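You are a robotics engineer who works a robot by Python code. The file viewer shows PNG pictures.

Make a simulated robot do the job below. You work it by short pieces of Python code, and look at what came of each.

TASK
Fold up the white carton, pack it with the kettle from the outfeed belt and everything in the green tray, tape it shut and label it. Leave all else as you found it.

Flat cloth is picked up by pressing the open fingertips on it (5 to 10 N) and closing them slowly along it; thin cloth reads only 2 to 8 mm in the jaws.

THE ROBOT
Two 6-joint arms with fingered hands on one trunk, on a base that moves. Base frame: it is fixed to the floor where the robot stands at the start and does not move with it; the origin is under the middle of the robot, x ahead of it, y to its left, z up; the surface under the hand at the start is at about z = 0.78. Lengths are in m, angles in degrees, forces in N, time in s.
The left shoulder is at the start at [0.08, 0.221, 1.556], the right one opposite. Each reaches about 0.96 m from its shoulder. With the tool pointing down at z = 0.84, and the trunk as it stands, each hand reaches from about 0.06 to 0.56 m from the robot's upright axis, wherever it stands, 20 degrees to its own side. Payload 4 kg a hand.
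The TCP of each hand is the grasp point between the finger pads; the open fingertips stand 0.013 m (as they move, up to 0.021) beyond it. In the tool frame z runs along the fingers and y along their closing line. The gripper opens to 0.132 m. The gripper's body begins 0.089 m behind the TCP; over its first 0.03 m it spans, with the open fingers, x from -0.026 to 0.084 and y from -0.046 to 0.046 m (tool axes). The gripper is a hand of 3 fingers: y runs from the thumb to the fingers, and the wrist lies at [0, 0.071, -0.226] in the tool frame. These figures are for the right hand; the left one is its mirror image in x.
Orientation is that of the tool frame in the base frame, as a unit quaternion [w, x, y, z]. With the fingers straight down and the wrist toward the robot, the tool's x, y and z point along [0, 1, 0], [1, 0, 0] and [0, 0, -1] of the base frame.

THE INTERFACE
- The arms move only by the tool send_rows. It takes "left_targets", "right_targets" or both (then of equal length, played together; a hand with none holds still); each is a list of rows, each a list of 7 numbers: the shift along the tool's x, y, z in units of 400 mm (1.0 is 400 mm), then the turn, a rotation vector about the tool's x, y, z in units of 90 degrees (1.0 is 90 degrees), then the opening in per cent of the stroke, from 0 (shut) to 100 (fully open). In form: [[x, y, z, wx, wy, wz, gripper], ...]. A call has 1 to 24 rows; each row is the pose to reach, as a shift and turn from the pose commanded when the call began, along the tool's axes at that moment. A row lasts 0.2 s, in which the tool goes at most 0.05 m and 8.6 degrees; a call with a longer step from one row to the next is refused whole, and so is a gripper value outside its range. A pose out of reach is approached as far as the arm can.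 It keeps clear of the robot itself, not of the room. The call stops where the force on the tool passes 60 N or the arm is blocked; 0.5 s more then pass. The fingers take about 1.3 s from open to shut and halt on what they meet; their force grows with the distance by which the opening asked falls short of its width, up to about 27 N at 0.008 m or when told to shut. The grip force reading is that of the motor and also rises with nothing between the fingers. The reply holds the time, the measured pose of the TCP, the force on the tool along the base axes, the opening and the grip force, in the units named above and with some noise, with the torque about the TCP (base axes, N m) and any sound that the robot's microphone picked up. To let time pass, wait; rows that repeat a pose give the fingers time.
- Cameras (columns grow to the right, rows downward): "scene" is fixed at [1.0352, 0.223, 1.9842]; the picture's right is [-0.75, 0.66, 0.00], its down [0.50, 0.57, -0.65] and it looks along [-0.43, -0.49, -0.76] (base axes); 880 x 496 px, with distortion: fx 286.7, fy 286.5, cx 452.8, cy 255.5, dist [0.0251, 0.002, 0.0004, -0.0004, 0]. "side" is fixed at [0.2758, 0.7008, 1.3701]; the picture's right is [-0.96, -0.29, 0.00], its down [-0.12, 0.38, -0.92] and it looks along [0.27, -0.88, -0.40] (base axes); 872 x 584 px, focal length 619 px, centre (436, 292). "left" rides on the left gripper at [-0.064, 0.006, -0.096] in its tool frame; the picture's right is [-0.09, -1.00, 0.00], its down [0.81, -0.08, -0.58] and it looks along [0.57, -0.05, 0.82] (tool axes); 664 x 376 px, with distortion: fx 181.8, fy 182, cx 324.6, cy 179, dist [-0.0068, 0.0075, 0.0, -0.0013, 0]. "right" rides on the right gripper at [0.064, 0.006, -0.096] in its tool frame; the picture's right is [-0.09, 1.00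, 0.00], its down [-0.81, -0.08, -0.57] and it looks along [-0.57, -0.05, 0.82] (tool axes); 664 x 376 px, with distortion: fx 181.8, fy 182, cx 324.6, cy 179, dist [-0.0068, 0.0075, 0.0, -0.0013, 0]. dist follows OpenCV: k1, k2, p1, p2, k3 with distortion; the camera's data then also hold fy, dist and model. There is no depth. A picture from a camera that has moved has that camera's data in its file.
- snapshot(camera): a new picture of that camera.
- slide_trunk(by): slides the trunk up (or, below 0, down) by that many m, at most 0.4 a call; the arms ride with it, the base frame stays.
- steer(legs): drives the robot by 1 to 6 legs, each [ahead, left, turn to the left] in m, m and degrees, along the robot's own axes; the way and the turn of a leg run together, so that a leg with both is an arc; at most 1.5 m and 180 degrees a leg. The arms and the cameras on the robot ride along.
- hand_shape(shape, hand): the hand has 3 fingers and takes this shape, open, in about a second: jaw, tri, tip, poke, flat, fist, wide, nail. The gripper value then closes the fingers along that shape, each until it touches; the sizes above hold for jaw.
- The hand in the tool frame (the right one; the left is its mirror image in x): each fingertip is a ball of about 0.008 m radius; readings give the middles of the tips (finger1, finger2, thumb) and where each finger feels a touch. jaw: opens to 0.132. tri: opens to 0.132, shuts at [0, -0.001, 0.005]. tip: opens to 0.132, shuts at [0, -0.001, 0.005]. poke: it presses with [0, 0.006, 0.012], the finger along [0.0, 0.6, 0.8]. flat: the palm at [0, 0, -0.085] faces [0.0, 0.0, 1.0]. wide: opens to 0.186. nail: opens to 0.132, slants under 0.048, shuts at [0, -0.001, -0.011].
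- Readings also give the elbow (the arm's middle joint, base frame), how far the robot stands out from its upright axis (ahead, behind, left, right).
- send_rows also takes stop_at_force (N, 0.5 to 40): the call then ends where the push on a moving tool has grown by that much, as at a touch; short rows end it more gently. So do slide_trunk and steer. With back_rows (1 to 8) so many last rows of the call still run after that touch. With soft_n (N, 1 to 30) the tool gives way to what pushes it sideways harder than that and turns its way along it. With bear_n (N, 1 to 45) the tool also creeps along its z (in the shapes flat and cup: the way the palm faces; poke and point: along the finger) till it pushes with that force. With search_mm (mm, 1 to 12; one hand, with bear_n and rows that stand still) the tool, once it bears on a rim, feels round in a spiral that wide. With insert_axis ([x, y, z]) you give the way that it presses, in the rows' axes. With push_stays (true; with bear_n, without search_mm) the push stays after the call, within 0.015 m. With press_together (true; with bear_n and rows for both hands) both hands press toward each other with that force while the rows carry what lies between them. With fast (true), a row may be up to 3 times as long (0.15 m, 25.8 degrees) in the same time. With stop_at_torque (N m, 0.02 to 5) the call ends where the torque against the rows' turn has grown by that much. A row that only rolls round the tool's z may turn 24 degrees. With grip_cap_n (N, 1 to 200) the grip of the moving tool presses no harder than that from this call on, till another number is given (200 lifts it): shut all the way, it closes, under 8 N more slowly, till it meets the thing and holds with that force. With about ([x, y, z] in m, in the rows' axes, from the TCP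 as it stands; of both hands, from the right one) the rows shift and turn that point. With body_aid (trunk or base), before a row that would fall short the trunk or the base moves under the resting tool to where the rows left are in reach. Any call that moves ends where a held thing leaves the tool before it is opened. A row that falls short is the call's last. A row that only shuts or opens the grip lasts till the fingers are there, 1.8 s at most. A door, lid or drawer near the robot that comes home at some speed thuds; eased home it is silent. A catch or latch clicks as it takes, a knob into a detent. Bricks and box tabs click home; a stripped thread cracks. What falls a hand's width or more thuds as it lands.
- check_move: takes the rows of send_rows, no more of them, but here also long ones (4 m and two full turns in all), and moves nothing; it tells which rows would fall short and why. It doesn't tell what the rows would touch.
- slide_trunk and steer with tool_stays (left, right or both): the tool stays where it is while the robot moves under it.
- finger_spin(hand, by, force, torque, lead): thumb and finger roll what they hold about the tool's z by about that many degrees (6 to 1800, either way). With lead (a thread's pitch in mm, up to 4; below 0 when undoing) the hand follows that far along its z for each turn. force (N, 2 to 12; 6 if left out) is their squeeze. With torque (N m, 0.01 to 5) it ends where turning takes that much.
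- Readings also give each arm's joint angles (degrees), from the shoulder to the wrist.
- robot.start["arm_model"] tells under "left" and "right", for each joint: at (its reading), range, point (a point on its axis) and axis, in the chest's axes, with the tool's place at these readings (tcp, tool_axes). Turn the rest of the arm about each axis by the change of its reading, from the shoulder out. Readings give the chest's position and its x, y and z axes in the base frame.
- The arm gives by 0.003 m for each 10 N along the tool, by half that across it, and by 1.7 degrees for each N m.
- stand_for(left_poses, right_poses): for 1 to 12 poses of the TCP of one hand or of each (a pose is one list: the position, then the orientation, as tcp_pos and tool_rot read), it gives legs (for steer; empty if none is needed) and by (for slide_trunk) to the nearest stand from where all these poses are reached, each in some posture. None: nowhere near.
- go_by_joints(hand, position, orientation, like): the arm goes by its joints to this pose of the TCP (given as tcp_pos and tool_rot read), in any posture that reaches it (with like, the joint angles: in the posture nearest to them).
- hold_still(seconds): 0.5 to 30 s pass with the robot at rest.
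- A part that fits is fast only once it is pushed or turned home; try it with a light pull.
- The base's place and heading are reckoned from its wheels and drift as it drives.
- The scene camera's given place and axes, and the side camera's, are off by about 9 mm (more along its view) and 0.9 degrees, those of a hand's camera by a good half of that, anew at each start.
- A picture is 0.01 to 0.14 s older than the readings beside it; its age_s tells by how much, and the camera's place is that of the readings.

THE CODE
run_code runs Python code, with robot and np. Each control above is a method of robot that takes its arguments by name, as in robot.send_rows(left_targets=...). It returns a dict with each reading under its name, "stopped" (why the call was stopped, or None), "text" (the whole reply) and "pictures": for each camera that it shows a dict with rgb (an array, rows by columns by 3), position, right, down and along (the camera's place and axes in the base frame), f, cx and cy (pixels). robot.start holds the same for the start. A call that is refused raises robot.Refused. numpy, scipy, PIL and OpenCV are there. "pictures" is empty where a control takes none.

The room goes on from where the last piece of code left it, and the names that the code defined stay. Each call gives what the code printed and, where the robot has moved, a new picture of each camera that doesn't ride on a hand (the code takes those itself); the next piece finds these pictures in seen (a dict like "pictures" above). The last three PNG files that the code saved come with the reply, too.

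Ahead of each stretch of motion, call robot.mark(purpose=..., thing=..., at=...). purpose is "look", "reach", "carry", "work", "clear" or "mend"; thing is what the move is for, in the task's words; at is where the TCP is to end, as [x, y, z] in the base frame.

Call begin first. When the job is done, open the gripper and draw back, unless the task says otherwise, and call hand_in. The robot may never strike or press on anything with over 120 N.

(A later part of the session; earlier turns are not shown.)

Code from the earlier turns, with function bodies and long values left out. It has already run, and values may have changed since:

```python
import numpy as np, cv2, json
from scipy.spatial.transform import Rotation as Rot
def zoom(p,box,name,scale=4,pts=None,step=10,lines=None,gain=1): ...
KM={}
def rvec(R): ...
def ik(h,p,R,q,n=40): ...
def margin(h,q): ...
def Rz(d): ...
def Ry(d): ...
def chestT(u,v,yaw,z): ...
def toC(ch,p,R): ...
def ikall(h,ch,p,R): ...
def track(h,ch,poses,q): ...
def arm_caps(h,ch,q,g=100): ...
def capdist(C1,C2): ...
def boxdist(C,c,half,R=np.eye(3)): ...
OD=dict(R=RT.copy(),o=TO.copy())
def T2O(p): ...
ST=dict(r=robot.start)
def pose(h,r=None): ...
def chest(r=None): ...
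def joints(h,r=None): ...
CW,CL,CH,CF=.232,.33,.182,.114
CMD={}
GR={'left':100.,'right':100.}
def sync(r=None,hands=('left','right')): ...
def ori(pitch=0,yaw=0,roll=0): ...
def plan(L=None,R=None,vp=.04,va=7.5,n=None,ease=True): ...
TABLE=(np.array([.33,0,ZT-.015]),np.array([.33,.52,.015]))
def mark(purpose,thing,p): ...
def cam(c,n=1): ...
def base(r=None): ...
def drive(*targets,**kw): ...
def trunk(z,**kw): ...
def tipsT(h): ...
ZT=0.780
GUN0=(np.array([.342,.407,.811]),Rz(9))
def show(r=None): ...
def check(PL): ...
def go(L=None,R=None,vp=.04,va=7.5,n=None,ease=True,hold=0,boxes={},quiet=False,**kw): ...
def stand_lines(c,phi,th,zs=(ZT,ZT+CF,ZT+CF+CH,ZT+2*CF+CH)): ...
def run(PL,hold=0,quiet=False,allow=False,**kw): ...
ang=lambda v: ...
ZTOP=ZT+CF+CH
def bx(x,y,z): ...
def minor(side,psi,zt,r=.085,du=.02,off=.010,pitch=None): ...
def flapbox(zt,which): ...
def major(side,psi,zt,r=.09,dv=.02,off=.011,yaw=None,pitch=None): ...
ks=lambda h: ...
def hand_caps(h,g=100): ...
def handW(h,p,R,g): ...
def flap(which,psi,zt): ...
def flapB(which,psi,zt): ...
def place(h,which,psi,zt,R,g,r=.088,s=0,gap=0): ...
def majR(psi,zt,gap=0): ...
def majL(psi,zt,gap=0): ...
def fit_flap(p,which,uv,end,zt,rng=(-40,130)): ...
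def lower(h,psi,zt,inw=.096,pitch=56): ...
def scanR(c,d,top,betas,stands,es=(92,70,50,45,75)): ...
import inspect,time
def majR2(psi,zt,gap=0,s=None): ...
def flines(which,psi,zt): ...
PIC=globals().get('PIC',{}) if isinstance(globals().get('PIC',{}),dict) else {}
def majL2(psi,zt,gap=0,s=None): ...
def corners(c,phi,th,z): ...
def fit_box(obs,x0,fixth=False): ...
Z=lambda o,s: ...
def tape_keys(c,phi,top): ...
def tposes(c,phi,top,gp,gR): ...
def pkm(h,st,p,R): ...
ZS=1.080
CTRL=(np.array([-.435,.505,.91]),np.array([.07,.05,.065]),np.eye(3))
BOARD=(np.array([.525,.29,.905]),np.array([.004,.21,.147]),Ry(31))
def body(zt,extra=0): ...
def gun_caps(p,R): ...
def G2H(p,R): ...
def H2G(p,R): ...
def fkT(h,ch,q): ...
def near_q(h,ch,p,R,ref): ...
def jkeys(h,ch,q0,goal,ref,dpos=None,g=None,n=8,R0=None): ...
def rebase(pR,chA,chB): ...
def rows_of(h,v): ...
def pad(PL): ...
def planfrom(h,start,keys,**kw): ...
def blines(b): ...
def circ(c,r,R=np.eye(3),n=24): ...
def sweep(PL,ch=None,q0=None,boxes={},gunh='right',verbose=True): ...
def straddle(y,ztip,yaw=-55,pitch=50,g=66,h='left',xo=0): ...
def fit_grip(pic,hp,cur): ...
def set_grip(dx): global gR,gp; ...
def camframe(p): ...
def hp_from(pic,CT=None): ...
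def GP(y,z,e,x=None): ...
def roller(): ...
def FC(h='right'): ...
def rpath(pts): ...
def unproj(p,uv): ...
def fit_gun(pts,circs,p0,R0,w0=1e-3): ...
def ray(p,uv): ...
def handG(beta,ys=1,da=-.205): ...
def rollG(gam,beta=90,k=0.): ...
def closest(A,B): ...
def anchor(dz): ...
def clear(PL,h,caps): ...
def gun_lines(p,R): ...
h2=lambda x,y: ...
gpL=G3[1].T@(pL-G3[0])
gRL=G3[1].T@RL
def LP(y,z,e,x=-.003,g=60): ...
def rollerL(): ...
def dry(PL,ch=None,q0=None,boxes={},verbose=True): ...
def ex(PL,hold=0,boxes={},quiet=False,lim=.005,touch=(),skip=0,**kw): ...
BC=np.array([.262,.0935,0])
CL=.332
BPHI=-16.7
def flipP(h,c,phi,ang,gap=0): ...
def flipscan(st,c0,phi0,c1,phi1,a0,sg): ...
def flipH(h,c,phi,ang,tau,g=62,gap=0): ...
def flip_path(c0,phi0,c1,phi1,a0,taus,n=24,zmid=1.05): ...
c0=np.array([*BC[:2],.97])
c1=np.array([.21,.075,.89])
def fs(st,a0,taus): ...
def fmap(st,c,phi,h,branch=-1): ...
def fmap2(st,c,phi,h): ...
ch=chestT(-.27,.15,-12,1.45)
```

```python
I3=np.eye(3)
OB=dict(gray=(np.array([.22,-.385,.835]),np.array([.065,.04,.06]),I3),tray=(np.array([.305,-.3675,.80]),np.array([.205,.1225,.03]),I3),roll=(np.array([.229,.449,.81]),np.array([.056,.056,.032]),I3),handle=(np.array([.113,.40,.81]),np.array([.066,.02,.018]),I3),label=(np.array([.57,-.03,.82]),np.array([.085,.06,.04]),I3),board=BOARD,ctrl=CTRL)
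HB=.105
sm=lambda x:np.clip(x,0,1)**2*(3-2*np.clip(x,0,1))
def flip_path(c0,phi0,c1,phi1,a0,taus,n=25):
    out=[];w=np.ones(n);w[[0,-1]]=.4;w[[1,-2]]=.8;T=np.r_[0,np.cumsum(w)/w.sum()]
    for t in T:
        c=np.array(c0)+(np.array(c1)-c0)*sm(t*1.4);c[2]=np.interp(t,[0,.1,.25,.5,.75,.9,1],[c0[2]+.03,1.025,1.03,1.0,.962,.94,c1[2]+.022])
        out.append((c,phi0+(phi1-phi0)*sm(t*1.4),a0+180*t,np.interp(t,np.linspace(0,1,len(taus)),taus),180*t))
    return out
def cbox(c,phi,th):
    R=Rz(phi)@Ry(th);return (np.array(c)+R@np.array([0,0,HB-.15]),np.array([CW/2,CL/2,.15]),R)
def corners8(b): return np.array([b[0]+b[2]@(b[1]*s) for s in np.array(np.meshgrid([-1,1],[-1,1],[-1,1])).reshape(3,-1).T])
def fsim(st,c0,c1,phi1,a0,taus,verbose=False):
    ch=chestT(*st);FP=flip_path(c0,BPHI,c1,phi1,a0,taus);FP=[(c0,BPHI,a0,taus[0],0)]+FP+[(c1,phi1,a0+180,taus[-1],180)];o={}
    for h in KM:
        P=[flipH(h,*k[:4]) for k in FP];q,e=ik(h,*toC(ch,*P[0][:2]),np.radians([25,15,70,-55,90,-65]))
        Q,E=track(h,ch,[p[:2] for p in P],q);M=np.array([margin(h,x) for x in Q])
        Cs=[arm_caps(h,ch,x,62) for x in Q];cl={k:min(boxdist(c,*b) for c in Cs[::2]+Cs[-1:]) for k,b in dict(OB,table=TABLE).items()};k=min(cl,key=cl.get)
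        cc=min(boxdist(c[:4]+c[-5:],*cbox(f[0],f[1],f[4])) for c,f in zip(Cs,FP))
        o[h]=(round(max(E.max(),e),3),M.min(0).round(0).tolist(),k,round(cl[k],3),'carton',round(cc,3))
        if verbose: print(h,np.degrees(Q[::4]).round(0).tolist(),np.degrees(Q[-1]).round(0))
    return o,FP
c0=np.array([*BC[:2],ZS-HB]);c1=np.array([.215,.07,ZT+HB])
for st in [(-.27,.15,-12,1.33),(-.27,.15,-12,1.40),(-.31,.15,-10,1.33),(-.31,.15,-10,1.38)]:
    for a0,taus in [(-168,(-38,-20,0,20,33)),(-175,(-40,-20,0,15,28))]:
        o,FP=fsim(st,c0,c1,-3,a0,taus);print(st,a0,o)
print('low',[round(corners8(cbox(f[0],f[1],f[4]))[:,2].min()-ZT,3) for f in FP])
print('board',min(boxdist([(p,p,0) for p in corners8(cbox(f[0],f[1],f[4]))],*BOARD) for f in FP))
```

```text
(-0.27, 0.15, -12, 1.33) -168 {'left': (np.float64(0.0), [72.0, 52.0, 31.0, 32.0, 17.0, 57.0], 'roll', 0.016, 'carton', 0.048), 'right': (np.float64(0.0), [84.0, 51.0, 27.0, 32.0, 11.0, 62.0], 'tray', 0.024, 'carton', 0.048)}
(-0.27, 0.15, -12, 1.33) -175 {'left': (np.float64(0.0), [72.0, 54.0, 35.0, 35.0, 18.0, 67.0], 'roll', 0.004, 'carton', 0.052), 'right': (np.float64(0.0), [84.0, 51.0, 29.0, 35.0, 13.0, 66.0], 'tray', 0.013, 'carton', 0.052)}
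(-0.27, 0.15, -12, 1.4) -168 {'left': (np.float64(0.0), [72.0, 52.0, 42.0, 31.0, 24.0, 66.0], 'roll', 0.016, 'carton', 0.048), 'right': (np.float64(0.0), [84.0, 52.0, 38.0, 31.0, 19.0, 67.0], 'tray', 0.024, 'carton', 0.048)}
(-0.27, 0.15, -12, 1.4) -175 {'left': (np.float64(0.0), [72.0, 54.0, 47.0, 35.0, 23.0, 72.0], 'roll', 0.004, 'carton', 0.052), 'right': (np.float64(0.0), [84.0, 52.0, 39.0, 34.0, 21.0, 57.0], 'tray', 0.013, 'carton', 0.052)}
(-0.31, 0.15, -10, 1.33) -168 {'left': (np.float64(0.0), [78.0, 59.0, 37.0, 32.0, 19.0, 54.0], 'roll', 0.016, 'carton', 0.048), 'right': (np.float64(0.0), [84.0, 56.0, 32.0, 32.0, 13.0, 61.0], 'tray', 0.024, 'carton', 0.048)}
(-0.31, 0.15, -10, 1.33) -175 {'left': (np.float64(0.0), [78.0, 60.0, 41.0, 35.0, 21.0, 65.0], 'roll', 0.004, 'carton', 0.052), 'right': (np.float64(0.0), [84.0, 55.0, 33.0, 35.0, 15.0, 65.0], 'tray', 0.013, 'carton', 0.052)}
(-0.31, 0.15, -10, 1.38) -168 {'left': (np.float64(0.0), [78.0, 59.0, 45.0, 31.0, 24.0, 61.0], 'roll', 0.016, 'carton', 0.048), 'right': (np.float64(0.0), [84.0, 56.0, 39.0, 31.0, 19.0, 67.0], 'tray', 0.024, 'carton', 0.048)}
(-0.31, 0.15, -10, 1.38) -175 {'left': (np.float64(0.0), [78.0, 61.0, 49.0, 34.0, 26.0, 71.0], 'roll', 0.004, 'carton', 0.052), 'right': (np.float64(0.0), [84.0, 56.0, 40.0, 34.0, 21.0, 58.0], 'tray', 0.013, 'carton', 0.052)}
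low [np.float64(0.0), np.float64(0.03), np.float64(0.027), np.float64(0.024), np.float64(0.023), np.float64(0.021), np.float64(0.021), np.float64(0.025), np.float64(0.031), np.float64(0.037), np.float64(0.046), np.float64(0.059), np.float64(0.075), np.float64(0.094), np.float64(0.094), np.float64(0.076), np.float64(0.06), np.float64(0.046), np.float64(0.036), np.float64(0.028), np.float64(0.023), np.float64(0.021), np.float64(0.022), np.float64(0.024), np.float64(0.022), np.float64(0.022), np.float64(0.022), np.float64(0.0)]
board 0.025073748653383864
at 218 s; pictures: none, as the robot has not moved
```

```python
ST2=(-.31,.15,-10);Z2=1.39;ch2=chestT(*ST2,Z2);ch0=chest()
# true roller centre at home (gun model origin is 2 mm off it)
HOME=(GUN0[0]+np.array([-.001,.002,0]),GUN0[1])
putL=(HOME[0]+HOME[1]@gpL,HOME[1]@gRL);print(putL[0],putL[1][:,2],[np.degrees(q).round(0).tolist() for q in ikall('left',ch2,*putL)])
hovL=(putL[0]+[0,0,.07],putL[1]);hov0=rebase(hovL,ch2,ch0);print(hov0[0])
def H2GL(p,R): Rg=R@gRL.T;return (p-Rg@gpL,Rg)
def sweepL(PL,boxes):
    D={}
    for i,k in enumerate(PL['left']):
        G=gun_caps(*H2GL(*k[:2]));D.setdefault('own',[]).append(capdist(G,arm_caps('left',chest(),ST['Q']['left'][i],80)[-5:]))
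        for n,b in dict(table=TABLE,**boxes).items(): D.setdefault(n,[]).append(boxdist(G,*b))
    print('  gun',{k:(round(min(v),3),int(np.argmin(v))) for k,v in D.items()});return min(min(v) for v in D.values())
Lk=jkeys('left',ch0,joints('left'),hov0,[20,10,80,30,-70,130],n=8)
for k in Lk: print(k[0].round(3))
pR,RR=CMD['right']
PL=pad({'left':plan(L=Lk)['left'],'right':plan(R=[(pR+[0,0,.03],RR),(pR+[-.03,-.03,.10],ori(25,20,0),62)])['right']})
qe=dry(PL,boxes=dict(body=body(ZS),board=BOARD,ctrl=CTRL));sweepL(PL,dict(body=body(ZS),board=BOARD,ctrl=CTRL));print(check(PL)[:200])
HB=.10;c0=np.array([*BC[:2],ZS-HB]);c1=np.array([.215,.07,ZT+HB]);A0=-164;TAUS=(-36,-20,0,22,35)
o,FP=fsim((*ST2,Z2),c0,c1,-3,A0,TAUS,True);print(o)
preR=flipH('right',c0+[-.01,0,.09],BPHI,A0,-36,gap=.07);preR0=rebase(preR,ch2,ch0)
qpre=near_q('right',ch2,*preR[:2],[20,10,70,-55,80,-60]);print(preR[0],preR0[0],np.degrees(qpre).round(0),np.degrees(qe['right']).round(0))
def jline(h,ch,q0,q1,boxes,g=62,other=None):
    o=[]
    for t in np.linspace(0,1,15):
        q=q0+(q1-q0)*t;Cc=arm_caps(h,ch,q,g);o.append([*fkT(h,ch,q)[0],*[boxdist(Cc,*b) for b in boxes.values()],capdist(Cc,other) if other else 9])
    o=np.array(o);print('zmin',o[:,2].min().round(3),dict(zip(list(boxes)+['other'],o[:,3:].min(0).round(3))));return o
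o=jline('right',ch0,qe['right'],qpre,dict(body=body(ZS)),other=arm_caps('left',ch0,qe['left'],80));print(o[::2,:3].round(2))
```

```text
[0.231 0.446 0.817] [-0.047 -0.087 -0.995] [[31.0, 3.0, 97.0, 32.0, -76.0, 135.0], [31.0, 3.0, 97.0, -148.0, 76.0, -45.0]]
[0.003 0.662 1.053]
[0.327 0.47  1.168]
[0.298 0.549 1.151]
[0.256 0.613 1.126]
[0.204 0.658 1.1  ]
[0.147 0.683 1.075]
[0.092 0.689 1.058]
[0.043 0.68  1.05 ]
[0.003 0.662 1.053]
left n 28 err 0.0002 margin [ 76.  71.  39. 133.  29.  31.] min|j6| 52 step 6 end [ 31.   5. 107.  31. -86. 141.]
right n 28 err 0.0001 margin [ 81.  61.  15. 150.   3. 145.] min|j6| 104 step 4 end [  26.   -5.  131.   14. -104.  -27.]
  arms 0.273@0 {'table_l': (0.294, 23), 'table_r': (0.306, 0), 'body_l': (0.09, 0), 'body_r': (0.005, 0), 'board_l': (0.252, 0), 'board_r': (0.338, 0), 'ctrl_l': (0.154, 27), 'ctrl_r': (0.455, 6)}
  gun {'own': (0.098, 27), 'table': (0.24, 24), 'body': (0.12, 0), 'board': (0.201, 0), 'ctrl': (0.222, 26)}
every row is in reach
left fingertips at the last pose, as now bent (base frame): [[0.539, 0.53, 1.048], [0.53, 0.508, 1.05], [0.64, 0.471, 1.05]]
right fingertips at the last pose, as now bent (base 
left [[28.0, 11.0, 74.0, -63.0, 85.0, -86.0], [28.0, 12.0, 85.0, -74.0, 79.0, -58.0], [27.0, 13.0, 89.0, -90.0, 78.0, -21.0], [28.0, 9.0, 89.0, -99.0, 78.0, 10.0], [29.0, 1.0, 91.0, -106.0, 77.0, 40.0], [29.0, -6.0, 96.0, -116.0, 78.0, 73.0], [27.0, -8.0, 101.0, -131.0, 87.0, 106.0]] [  26.   -7.   96. -134.   88.  112.]
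right [[15.0, -9.0, 96.0, -58.0, 62.0, -97.0], [17.0, -6.0, 106.0, -76.0, 57.0, -61.0], [20.0, 4.0, 101.0, -93.0, 66.0, -18.0], [21.0, 11.0, 86.0, -99.0, 76.0, 9.0], [22.0, 13.0, 77.0, -105.0, 81.0, 35.0], [23.0, 8.0, 80.0, -116.0, 84.0, 68.0], [22.0, 5.0, 86.0, -130.0, 93.0, 100.0]] [  21.    6.   82. -135.   94.  105.]
{'left': (np.float64(0.0), [78.0, 58.0, 45.0, 30.0, 24.0, 57.0], 'roll', 0.018, 'carton', 0.044), 'right': (np.float64(0.0), [84.0, 57.0, 40.0, 29.0, 19.0, 64.0], 'tray', 0.026, 'carton', 0.044)}
[ 0.177 -0.147  1.071] [0.185 0.095 1.237] [ 28.  -8. 110. -66.  66. -76.] [  26.   -5.  131.   14. -104.  -27.]
zmin 1.192 {'body': np.float64(0.056), 'other': np.float64(0.322)}
[[ 0.21 -0.03  1.19]
 [ 0.26 -0.08  1.23]
 [ 0.29 -0.11  1.27]
 [ 0.29 -0.11  1.32]
 [ 0.29 -0.08  1.35]
 [ 0.27 -0.02  1.34]
 [ 0.23  0.04  1.31]
 [ 0.18  0.1   1.24]]
at 218 s; pictures: scene, side
```

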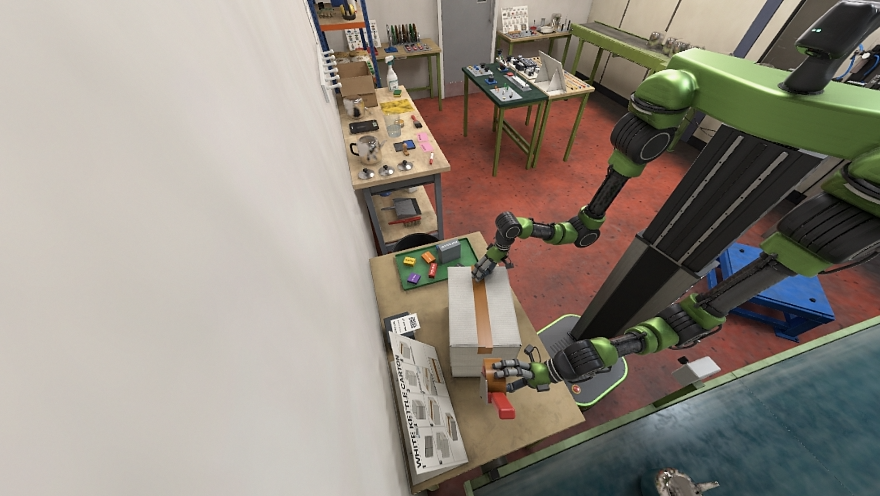

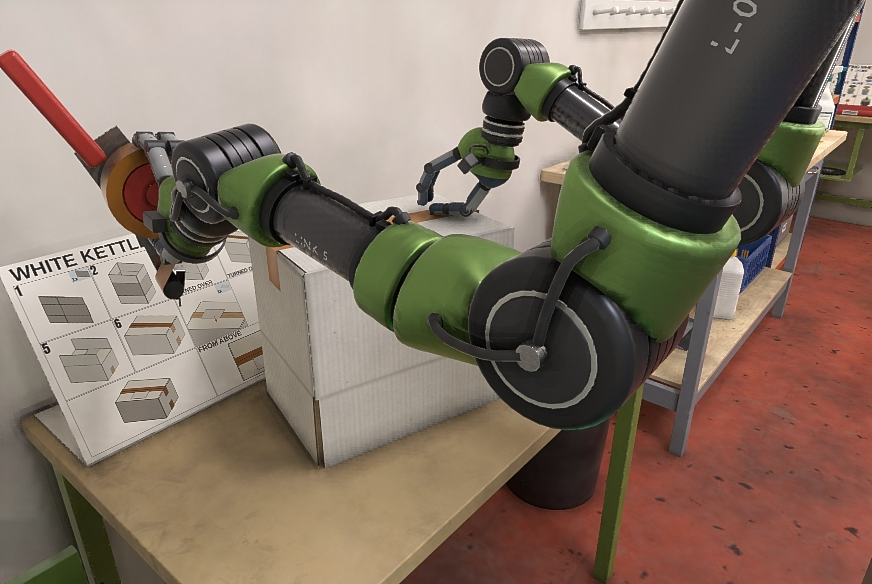

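```python
def gbj(h,P,q,quiet=False):
    qq=np.degrees(q);like=[float(x) for x in (qq[0],qq[1],0,*qq[2:])]
    x=Rot.from_matrix(OD['R']@P[1]).as_quat()
    r=robot.go_by_joints(hand=h,position=[float(v) for v in T2O(P[0])],orientation=[float(x[3]),*map(float,x[:3])],like=like)
    ST['r']=r;CMD[h]=(np.array(P[0],float),P[1].copy())
    if r['stopped']: sync(hands=(h,))
    if not quiet: show(r)
    if r['stopped']: raise RuntimeError(r['stopped'])
    return r
mark('carry','tape gun',hov0[0])
r=ex(PL,boxes=dict(body=body(ZS),board=BOARD,ctrl=CTRL),skip=1,quiet=True);show(r)
mark('reach','white carton',preR0[0])
r=gbj('right',preR0,qpre)
```

```text
left [0.001 0.661 1.054] z [-0.01 -0.1  -0.99] y [-1.    0.04  0.01] F [ 0.5  0.1 -3.7]  T [ 0.02 -0.02 -0.02] w 0.0957 gf 26.4 q [ 31.   4. 108.  31. -86. 141.]
right [ 0.207 -0.027  1.194] z [ 0.85  0.31 -0.42] y [0.4  0.14 0.91] F [ 0.5 -0.2 -0.4]  T [-0.01 -0.01  0.  ] w 0.0813 gf 0.0 q [  26.   -5.  131.   14. -105.  -27.]
t 226.1 ['left_touch: [[-0.0108, 0.0547, 0.005], [0.0103, 0.055, 0.005], [0.0, -0.0501, 0.0037]]']
Traceback (most recent call last):
  File "code140", line 13, in <module>
    r=gbj('right',preR0,qpre)
  File "code140", line 4, in gbj
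    r=robot.go_by_joints(hand=h,position=[float(v) for v in T2O(P[0])],orientation=[float(x[3]),*map(float,x[:3])],like=like)
Refused: it found no way there; nothing moved
at 226 s; pictures: scene, side
```

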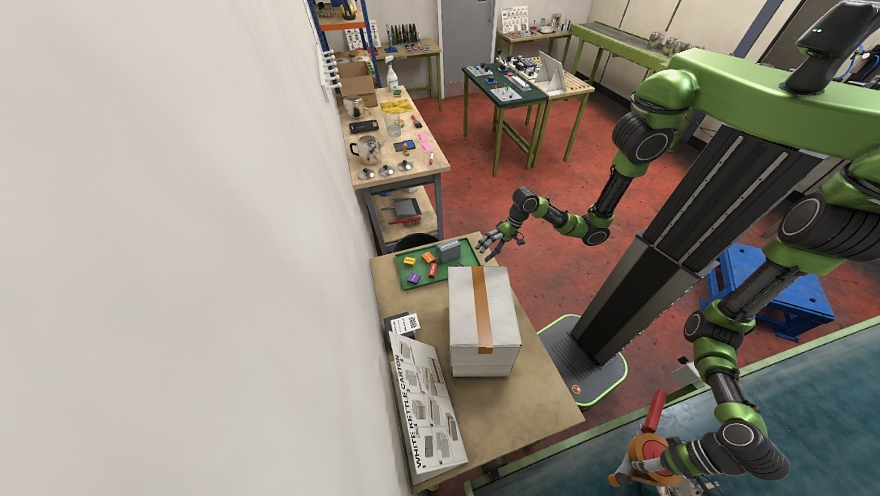

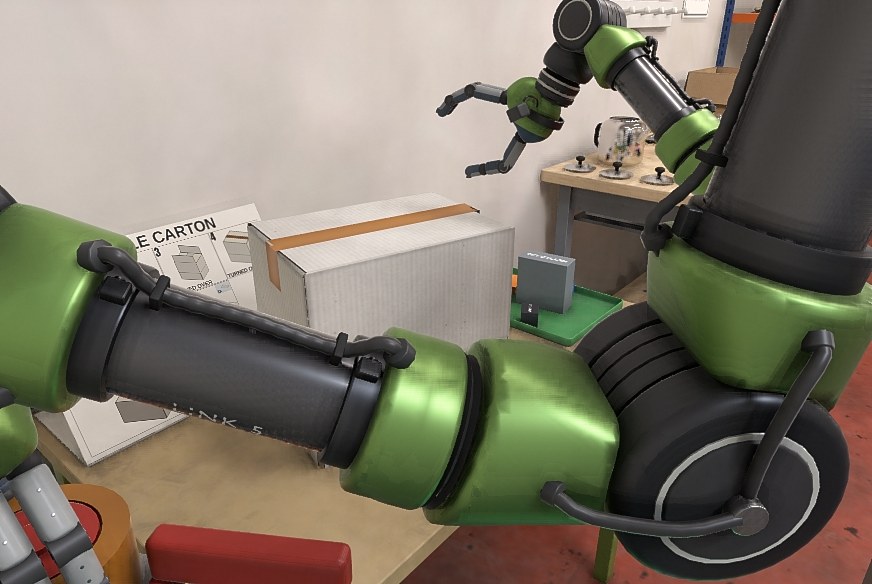

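```python
ch0=chest();q0=joints('right')
def jrows(h,ch,qs,n,g):
    S=np.r_[0,np.cumsum([np.abs(b-a).max() for a,b in zip(qs[:-1],qs[1:])])];A=np.array(qs)
    return [(*fkT(h,ch,np.array([np.interp(s,S,A[:,j]) for j in range(6)])),g) for s in np.linspace(0,S[-1],n+1)[1:]]
FPk=flip_path(c0+[0,0,.05],BPHI,c1+[0,0,.05],-3,A0,TAUS,10)
flipR=[(*rebase(flipH('right',*k[:4]),ch2,ch0),62) for k in FPk]
for n in (4,8,12):
    rows=jrows('right',ch0,[q0,qpre],n,62)
    print(n,check({'right':rows}).split('\n')[0][:200]);print('   +flip',check({'right':rows+flipR}).split('\n')[0][:330])
print(robot.stand_for(right_poses=[[*map(float,T2O(preR0[0])),*np.roll(Rot.from_matrix(OD['R']@preR0[1]).as_quat(),1).tolist()]])['text'])
```

```text
4 right hand would fall short: row 3 (row 3: the arm can't take that pose from this posture; short by 0.058 m and 29.0 degrees; another posture of the arm reaches the last pose; with body_aid the robot 
   +flip right hand would fall short: row 3 (row 3: the arm can't take that pose from this posture; short by 0.058 m and 29.0 degrees; another posture of the arm reaches the last pose; with body_aid the robot looks for a place from which the rows are in reach)
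8 every row is in reach
   +flip every row is in reach
12 every row is in reach
   +flip every row is in reach
legs: []
by: 0.0
at 226 s; pictures: scene, side
```

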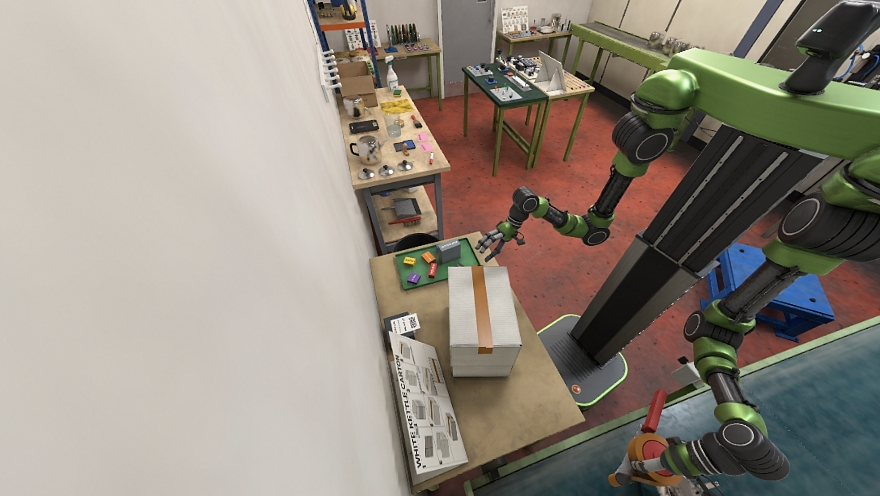

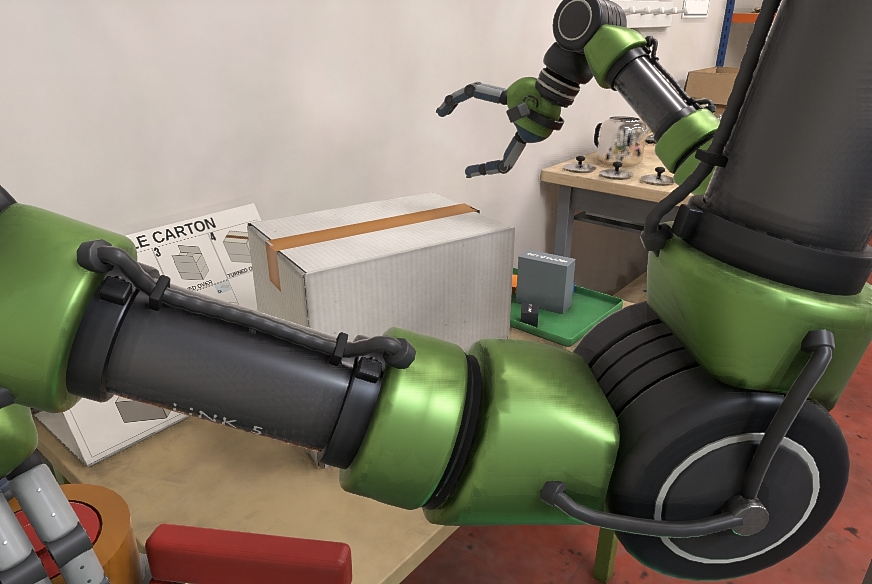

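```python
def switch_rows(h,ch,q0,q1,g,step=7.6):
    "rows along a joint line that crosses j6=0 with j5 and j7 held still there"
    t0=-q0[4]/(q1[4]-q0[4]);qm=q0+(q1-q0)*t0;s=np.sign(q1[4]);w=np.radians(12);dt=w/abs(q1[4]-q0[4])
    qa=q0+(q1-q0)*(t0-dt);qb=q0+(q1-q0)*(t0+dt)
    for x in(qa,qb): x[3]=qm[3];x[5]=qm[5]
    def seg(a,b,first=False,last=False):
        T=np.linspace(0,1,41);P=[fkT(h,ch,a+(b-a)*t) for t in T]
        S=np.r_[0,np.cumsum([max(np.linalg.norm(p2[0]-p1[0])/.042,np.degrees(np.linalg.norm(rvec(p1[1].T@p2[1])))/step) for p1,p2 in zip(P[:-1],P[1:])])]
        n=int(np.ceil(S[-1]+(.6 if first or last else 0)));wt=np.ones(n)
        if first: wt[0]=.45
        if last: wt[-1]=.45
        return [a+(b-a)*np.interp(x,S,T) for x in np.cumsum(wt)/wt.sum()*S[-1]]
    Q=seg(q0,qa,first=True)+[qa+(qb-qa)*t for t in(1/3,2/3,1)]+seg(qb,q1,last=True)
    return [(*fkT(h,ch,q),g) for q in Q],Q
def align(rows,h,goal):
    "blend out the model's offset from the commanded start and land exactly on goal"
    p0,R0=fkT(h,chest(),joints(h));dp=CMD[h][0]-p0;dR=rvec(CMD[h][1]@R0.T);n=len(rows);out=[]
    for i,(p,R,g) in enumerate(rows):
        out.append((p+dp,Rot.from_rotvec(dR).as_matrix()@R,g))
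    e=goal[0]-out[-1][0];eR=rvec(goal[1]@out[-1][1].T)
    for j,i in enumerate(range(n-5,n)): out[i]=(out[i][0]+e*(j+1)/5,Rot.from_rotvec(eR*(j+1)/5).as_matrix()@out[i][1],out[i][2])
    return out
rows,Q=switch_rows('right',ch0,q0,qpre,62);rows=align(rows,'right',preR0);print(len(rows),np.degrees(np.array(Q)[:,4]).round(0))
print(min(boxdist(arm_caps('right',ch0,q,62),*body(ZS)) for q in Q))
t=check({'right':rows});print(t[:100])
if t.startswith('every'):
    r=run({'right':rows})
```

```text
28 [-101.  -94.  -87.  -81.  -74.  -67.  -61.  -55.  -48.  -42.  -36.  -30.  -24.  -18.  -12.   -4.    4.   12.   18.   23.   29.   34.   40.   46.   52.   58.
   63.   66.]
0.06192146379557321
every row is in reach
right fingertips at the last pose, as now bent (base frame): [[0.539, -0.104, 
left [0.002 0.661 1.054] z [-0.01 -0.1  -0.99] y [-1.    0.04  0.01] F [ 0.3 -0.1 -4.3]  T [ 0.   -0.03  0.  ] w 0.0957 gf 27.3 q [ 31.   4. 108.  31. -86. 141.]
right [0.185 0.097 1.238] z [ 0.46  0.86 -0.22] y [-0.26 -0.1  -0.96] F [ 0.3 -0.5  1. ]  T [-0.02  0.04 -0.01] w 0.0814 gf 0.2 q [ 29.  -8. 111. -66.  66. -75.]
t 233.5 ['left_touch: [[-0.0111, 0.0552, 0.0045], [0.0098, 0.0545, 0.0049], [0.0, -0.0498, 0.0032]]']
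at 233 s; pictures: scene, side
```

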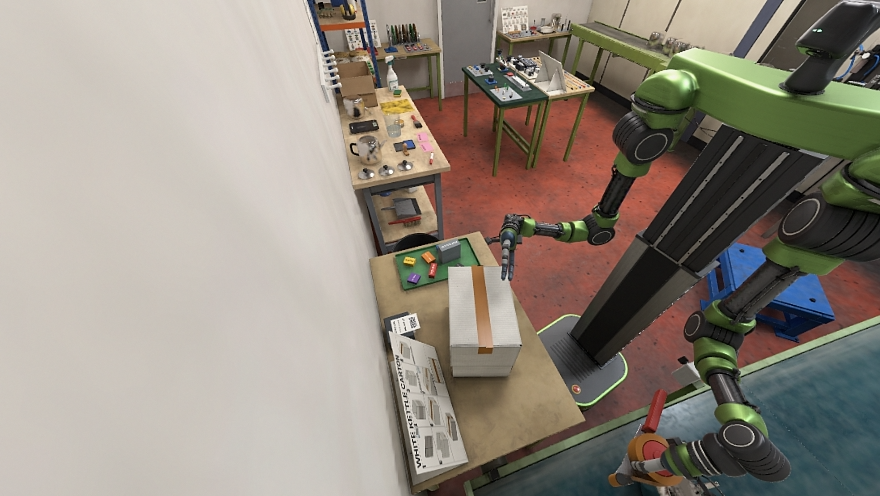

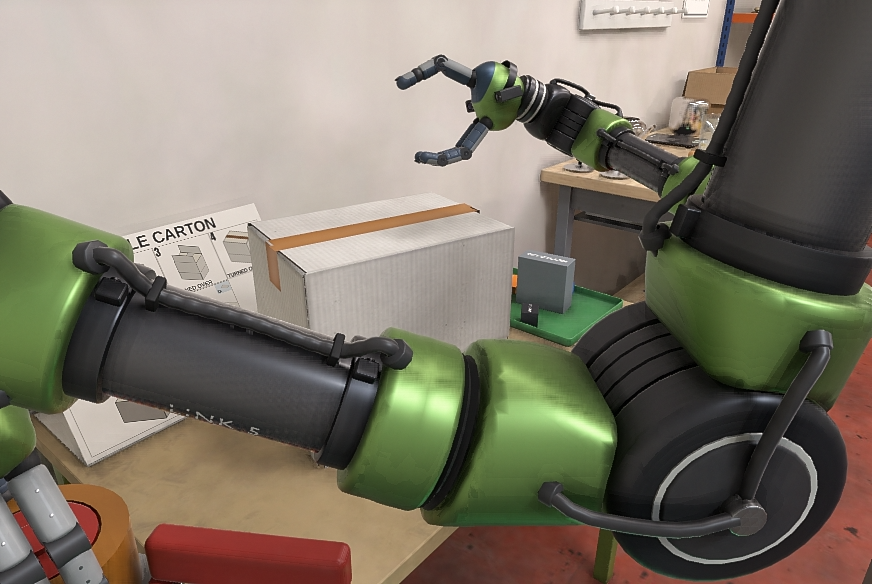

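```python
PIC['ketL2']=cam('left',3);zoom(PIC['ketL2'],(0,0,664,376),'c.png',2,step=0)
mark('carry','tape gun',hovL[0])
r=drive(ST2)
chn=chestT(*base(),Z2)
cl={h:{k:round(boxdist(arm_caps(h,chn,joints(h),80),*b),3) for k,b in dict(body=body(ZS),ctrl=CTRL,table=TABLE,gray=OB['gray']).items()} for h in KM};print(cl)
if min(min(v.values()) for v in cl.values())>.02:
    r=trunk(Z2)
    ps=cam('scene',3);pr=cam('right',3);pl=cam('left',3);LN=stand_lines(BC,BPHI,90,(ZT,ZTOP))
    zoom(pr,(0,0,664,376),'b.png',2,step=0,lines=LN);zoom(ps,(420,220,620,460),'a.png',4,step=0,lines=LN,pts=np.vstack([tipsT('left'),tipsT('right')]))
```

```text
legs [[  0.07   -0.031 -22.96 ]] base [ -0.312   0.15  -10.04 ]
left [0.231 0.445 1.054] z [-0.05 -0.09 -0.99] y [-0.9   0.43  0.01] F [ 0.2 -0.2 -3.8]  T [ 0.02 -0.06 -0.01] w 0.0957 gf 27.1 q [ 31.   4. 108.  31. -86. 141.]
right [ 0.178 -0.147  1.24 ] z [ 0.76  0.61 -0.22] y [-0.28  0.01 -0.96] F [-0.  -0.2  0.8]  T [-0.01  0.03 -0.02] w 0.0814 gf 0.0 q [ 29.  -8. 111. -66.  66. -75.]
t 235.6 ['left_touch: [[-0.0113, 0.0545, 0.005], [0.0097, 0.0558, 0.0048], [-0.0002, -0.0495, 0.003]]']
{'left': {'body': 0.117, 'ctrl': 0.171, 'table': 0.097, 'gray': 0.71}, 'right': {'body': 0.075, 'ctrl': 0.461, 'table': 0.214, 'gray': 0.182}}
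left [0.229 0.445 0.889] z [-0.05 -0.09 -0.99] y [-0.9   0.43  0.01] F [-0.1 -0.1 -3.9]  T [ 0.02 -0.08 -0.02] w 0.0957 gf 26.9 q [ 31.   4. 108.  31. -86. 141.]
right [ 0.179 -0.148  1.074] z [ 0.76  0.61 -0.22] y [-0.28  0.01 -0.96] F [-1.5 -0.2 -0.3]  T [0.04 0.02 0.  ] w 0.0814 gf 0.2 q [ 29.  -8. 111. -66.  66. -75.]
t 238.2 ['left_touch: [[-0.0111, 0.0553, 0.0047], [0.0095, 0.0548, 0.0052], [-0.0007, -0.0504, 0.0031]]']
chest [-0.31   0.15   1.392]
at 238 s; pictures: scene, side, c.png, b.png, a.png
```

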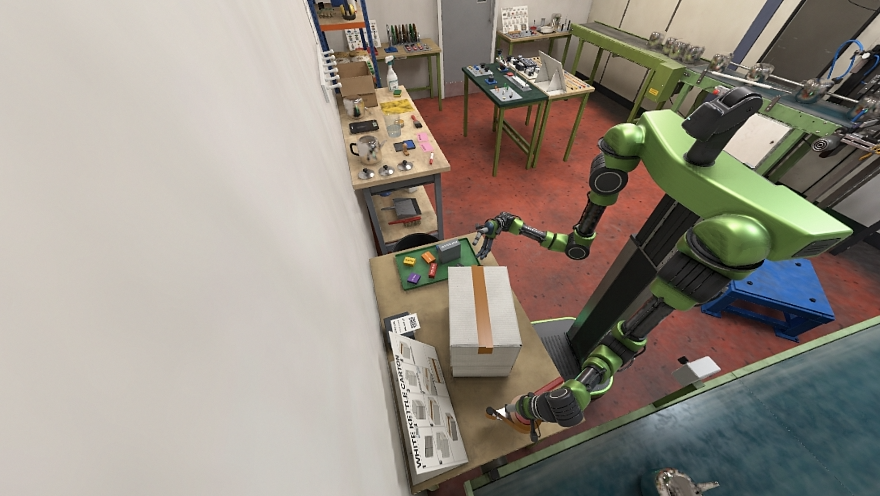

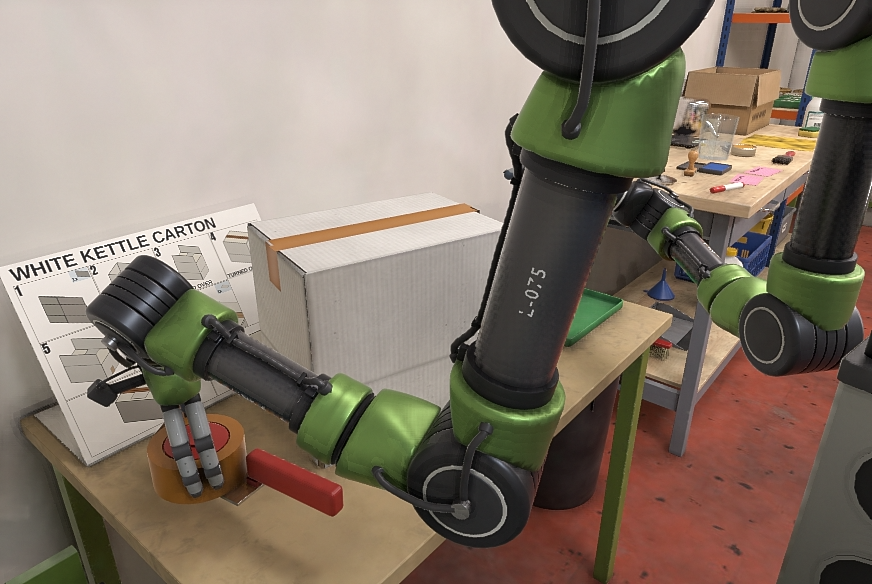

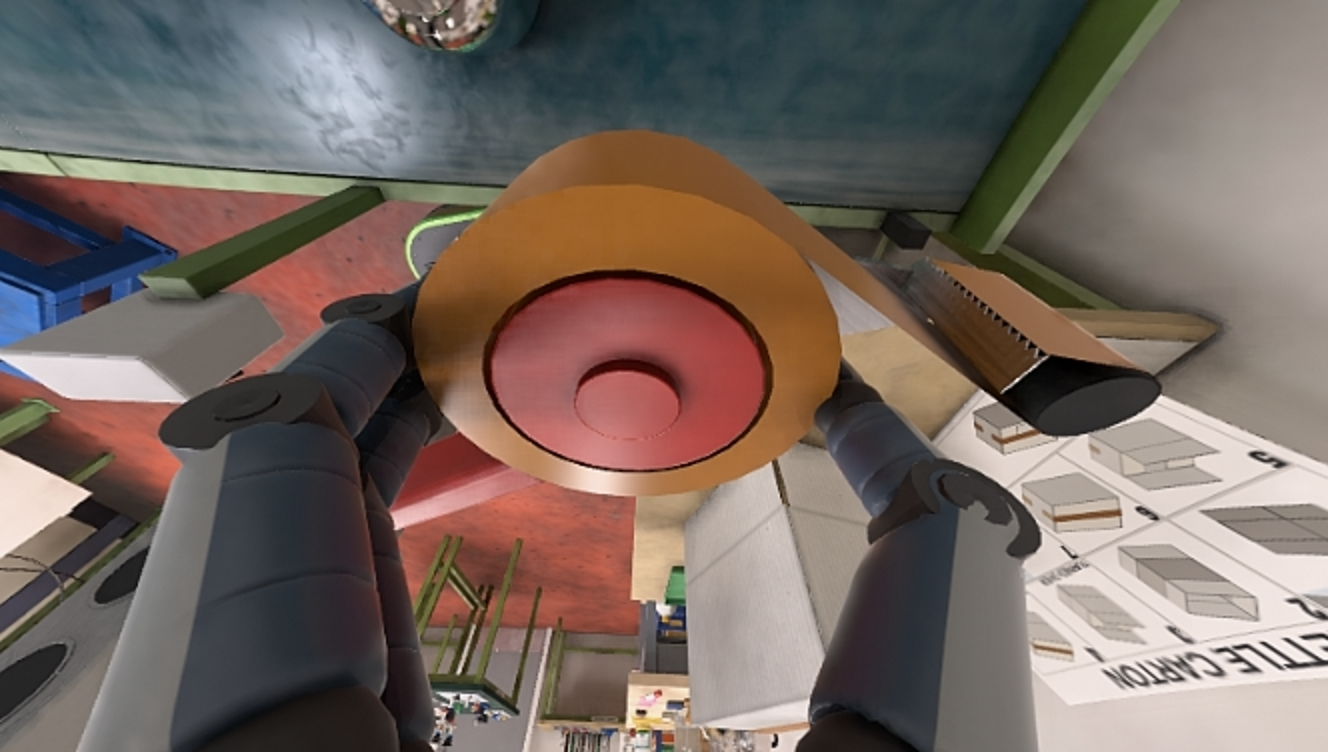

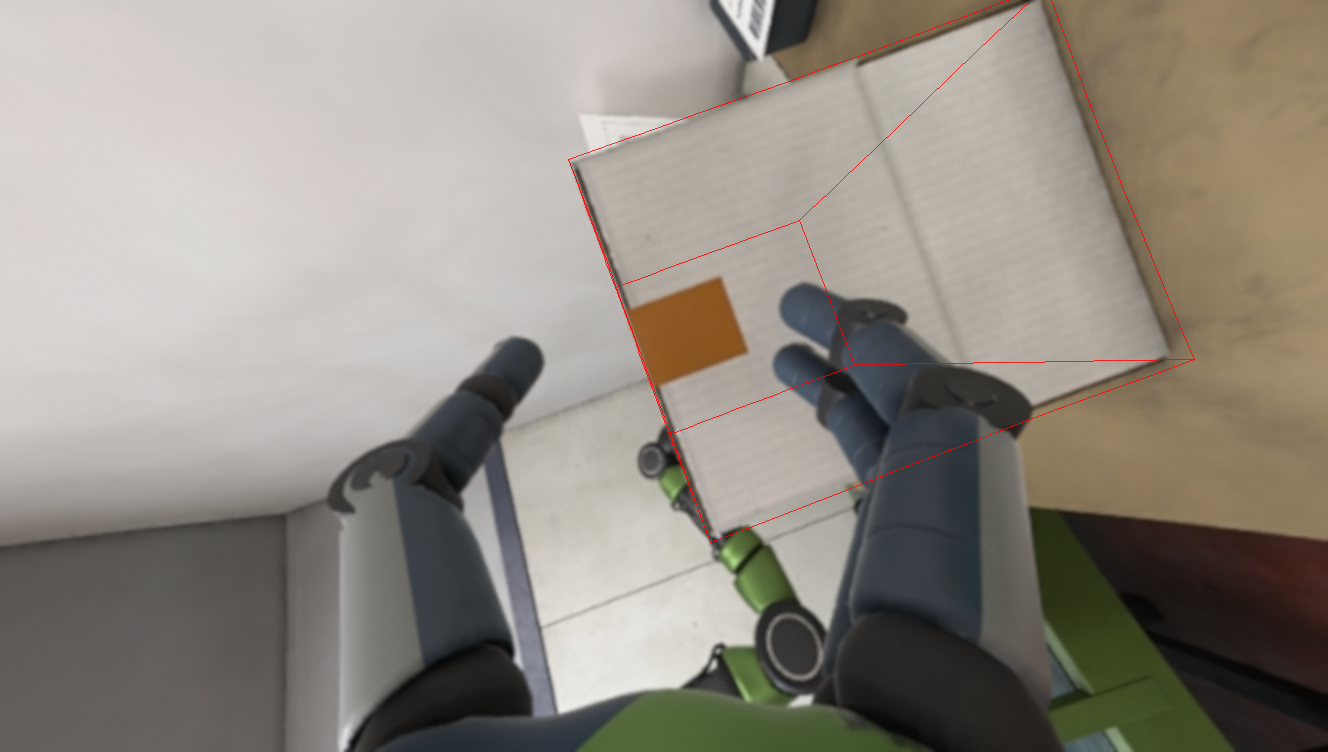

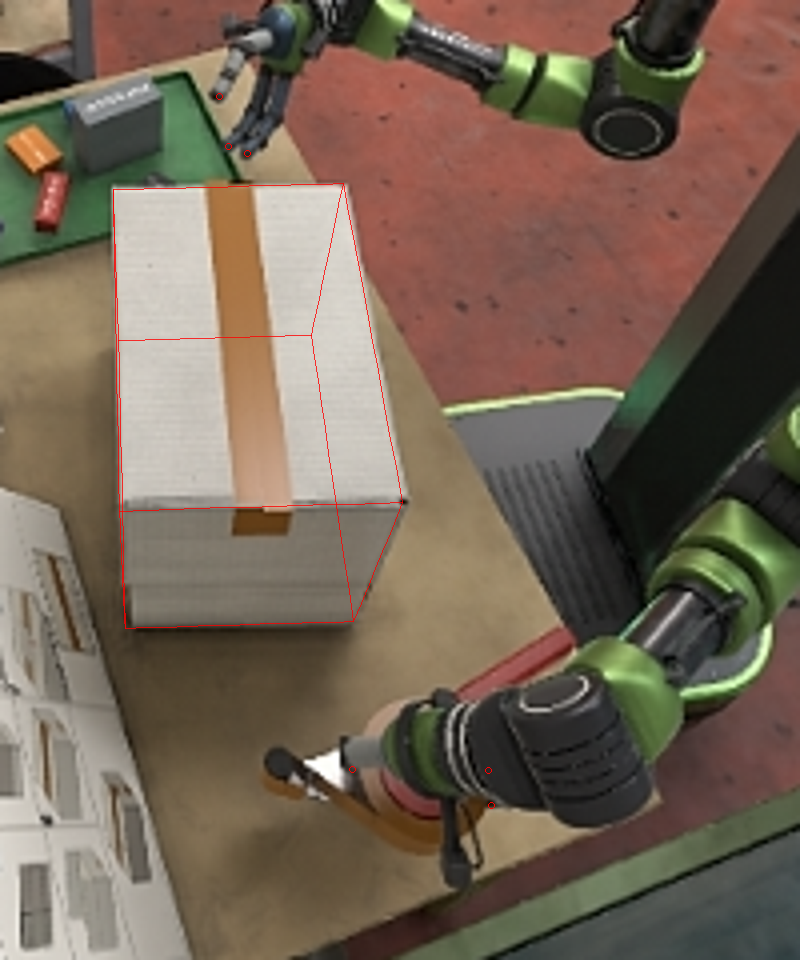

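```python
import inspect
print(base(), chest()[0] if isinstance(chest(),tuple) else chest())
for h in ('left','right'):
    print(h, np.round(pose(h)[0],3), np.round(joints(h),0), GR[h])
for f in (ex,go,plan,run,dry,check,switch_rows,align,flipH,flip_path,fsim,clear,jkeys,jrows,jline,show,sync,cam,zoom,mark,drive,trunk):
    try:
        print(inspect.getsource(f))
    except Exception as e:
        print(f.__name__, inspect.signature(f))
```

```text
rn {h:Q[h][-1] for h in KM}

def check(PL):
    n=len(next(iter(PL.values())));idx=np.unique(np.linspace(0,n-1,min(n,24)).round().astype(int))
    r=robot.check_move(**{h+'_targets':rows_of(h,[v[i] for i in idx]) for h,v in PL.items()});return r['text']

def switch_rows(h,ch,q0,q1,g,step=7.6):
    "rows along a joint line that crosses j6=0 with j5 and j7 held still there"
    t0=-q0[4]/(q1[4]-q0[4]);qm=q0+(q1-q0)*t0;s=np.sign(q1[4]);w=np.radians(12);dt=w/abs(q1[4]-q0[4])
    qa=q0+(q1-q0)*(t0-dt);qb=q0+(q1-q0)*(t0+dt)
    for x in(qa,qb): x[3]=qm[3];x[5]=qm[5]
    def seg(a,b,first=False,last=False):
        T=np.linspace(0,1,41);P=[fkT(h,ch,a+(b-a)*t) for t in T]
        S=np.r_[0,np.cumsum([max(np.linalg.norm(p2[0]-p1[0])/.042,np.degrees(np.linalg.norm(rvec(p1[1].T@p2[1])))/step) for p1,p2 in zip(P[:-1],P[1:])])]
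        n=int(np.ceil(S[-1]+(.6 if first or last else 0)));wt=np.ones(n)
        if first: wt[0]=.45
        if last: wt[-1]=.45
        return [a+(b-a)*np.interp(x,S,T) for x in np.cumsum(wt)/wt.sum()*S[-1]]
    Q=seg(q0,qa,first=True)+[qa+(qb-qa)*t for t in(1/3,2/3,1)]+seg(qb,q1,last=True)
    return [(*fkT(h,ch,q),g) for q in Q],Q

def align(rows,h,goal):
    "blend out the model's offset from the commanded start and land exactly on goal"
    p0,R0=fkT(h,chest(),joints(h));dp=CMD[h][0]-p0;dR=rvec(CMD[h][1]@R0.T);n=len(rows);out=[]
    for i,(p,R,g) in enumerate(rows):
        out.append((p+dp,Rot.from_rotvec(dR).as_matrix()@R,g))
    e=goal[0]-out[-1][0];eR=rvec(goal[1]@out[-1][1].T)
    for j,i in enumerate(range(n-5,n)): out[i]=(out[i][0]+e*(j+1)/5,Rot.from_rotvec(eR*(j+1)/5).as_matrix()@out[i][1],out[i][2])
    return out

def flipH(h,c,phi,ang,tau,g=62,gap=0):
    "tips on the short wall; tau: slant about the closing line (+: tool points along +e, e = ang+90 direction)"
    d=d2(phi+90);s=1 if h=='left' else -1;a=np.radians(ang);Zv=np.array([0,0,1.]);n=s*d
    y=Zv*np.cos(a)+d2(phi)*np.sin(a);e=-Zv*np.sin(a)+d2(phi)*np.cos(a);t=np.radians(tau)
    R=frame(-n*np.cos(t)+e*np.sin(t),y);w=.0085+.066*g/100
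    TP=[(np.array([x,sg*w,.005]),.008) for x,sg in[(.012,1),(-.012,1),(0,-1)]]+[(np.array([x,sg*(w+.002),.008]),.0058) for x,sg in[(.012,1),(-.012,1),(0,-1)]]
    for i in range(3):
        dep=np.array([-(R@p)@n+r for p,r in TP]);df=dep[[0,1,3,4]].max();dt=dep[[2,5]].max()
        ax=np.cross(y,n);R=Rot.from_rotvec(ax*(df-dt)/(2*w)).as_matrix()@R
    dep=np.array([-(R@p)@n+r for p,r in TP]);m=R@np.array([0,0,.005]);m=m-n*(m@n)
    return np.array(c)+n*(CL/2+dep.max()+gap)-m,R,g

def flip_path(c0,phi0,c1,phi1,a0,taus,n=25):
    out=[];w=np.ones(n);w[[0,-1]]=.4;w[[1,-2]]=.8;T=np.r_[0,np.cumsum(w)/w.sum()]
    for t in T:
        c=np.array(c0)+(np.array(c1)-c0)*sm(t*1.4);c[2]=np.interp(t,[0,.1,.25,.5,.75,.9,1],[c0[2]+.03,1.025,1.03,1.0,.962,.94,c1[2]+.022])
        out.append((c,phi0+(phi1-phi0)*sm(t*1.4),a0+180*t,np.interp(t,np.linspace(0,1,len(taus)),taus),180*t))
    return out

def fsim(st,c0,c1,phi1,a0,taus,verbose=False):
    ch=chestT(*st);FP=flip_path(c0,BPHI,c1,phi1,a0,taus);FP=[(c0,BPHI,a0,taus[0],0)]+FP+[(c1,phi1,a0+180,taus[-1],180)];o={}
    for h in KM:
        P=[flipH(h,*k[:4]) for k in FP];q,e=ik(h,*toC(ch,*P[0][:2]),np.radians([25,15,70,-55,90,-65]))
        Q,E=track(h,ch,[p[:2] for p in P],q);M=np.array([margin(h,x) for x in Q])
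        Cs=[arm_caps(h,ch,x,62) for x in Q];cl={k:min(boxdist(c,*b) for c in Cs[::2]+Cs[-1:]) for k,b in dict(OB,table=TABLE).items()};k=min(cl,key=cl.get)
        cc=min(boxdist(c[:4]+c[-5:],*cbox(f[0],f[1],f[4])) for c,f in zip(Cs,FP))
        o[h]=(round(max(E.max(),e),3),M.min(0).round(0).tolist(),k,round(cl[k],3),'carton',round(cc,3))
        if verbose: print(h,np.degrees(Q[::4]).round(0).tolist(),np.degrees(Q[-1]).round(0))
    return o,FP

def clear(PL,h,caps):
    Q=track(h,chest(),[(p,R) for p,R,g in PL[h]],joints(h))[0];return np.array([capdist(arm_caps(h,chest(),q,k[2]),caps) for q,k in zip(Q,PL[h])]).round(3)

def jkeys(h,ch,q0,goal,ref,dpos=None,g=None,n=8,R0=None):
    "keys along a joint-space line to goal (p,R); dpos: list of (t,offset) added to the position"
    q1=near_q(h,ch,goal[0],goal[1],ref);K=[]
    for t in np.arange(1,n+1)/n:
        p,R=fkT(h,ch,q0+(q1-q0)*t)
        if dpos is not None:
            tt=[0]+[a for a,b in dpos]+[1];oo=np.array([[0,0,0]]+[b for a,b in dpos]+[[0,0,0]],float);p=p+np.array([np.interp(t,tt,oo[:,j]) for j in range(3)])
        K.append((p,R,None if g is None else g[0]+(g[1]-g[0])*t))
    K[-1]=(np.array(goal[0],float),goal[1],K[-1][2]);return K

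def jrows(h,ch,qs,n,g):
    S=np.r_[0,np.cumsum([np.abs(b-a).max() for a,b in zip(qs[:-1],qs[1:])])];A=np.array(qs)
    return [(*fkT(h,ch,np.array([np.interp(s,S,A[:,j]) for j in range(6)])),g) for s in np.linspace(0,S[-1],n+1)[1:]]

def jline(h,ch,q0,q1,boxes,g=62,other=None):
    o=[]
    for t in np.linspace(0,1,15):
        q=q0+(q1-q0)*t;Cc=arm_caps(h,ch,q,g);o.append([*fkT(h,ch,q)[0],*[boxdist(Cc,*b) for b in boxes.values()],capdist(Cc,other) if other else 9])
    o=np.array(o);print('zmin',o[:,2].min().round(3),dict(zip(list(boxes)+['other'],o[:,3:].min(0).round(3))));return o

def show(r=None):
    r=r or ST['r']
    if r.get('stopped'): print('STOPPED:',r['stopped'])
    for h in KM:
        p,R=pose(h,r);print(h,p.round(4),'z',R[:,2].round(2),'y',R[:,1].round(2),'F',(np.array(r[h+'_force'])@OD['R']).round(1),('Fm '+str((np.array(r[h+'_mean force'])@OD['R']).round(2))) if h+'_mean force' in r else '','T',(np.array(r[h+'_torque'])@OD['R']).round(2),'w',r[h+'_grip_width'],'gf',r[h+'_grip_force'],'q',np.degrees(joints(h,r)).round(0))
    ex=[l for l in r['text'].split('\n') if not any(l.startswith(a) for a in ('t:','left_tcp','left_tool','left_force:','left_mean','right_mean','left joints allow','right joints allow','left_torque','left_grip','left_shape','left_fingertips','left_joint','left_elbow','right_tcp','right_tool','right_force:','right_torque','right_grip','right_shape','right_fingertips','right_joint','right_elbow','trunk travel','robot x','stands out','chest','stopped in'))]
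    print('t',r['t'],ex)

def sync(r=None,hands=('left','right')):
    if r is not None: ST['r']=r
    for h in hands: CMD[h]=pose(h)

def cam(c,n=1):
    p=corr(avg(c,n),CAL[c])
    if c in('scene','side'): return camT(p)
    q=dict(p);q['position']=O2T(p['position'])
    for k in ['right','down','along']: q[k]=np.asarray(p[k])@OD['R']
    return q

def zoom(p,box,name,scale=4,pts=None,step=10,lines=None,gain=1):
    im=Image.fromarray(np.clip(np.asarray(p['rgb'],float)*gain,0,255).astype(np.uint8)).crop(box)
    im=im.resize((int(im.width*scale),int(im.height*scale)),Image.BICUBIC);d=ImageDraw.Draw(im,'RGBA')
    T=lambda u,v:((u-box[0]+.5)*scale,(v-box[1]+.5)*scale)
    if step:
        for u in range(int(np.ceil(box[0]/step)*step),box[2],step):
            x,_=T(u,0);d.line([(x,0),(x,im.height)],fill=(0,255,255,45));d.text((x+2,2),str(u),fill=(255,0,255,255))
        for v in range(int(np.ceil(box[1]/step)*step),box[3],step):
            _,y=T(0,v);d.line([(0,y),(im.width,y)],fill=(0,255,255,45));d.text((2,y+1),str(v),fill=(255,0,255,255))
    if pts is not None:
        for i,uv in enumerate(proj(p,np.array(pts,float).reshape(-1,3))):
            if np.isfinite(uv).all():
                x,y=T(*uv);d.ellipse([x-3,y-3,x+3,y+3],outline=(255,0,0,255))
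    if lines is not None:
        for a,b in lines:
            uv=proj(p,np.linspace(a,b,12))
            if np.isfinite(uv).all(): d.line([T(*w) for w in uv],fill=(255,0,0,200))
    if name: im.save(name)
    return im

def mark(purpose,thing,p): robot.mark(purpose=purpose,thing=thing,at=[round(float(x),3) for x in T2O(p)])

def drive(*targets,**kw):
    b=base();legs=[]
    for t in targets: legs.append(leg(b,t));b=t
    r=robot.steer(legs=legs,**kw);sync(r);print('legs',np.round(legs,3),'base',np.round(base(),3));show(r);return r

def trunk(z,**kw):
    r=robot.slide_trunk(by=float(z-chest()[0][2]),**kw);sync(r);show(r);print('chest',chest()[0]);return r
at 238 s; pictures: none, as the robot has not moved
```

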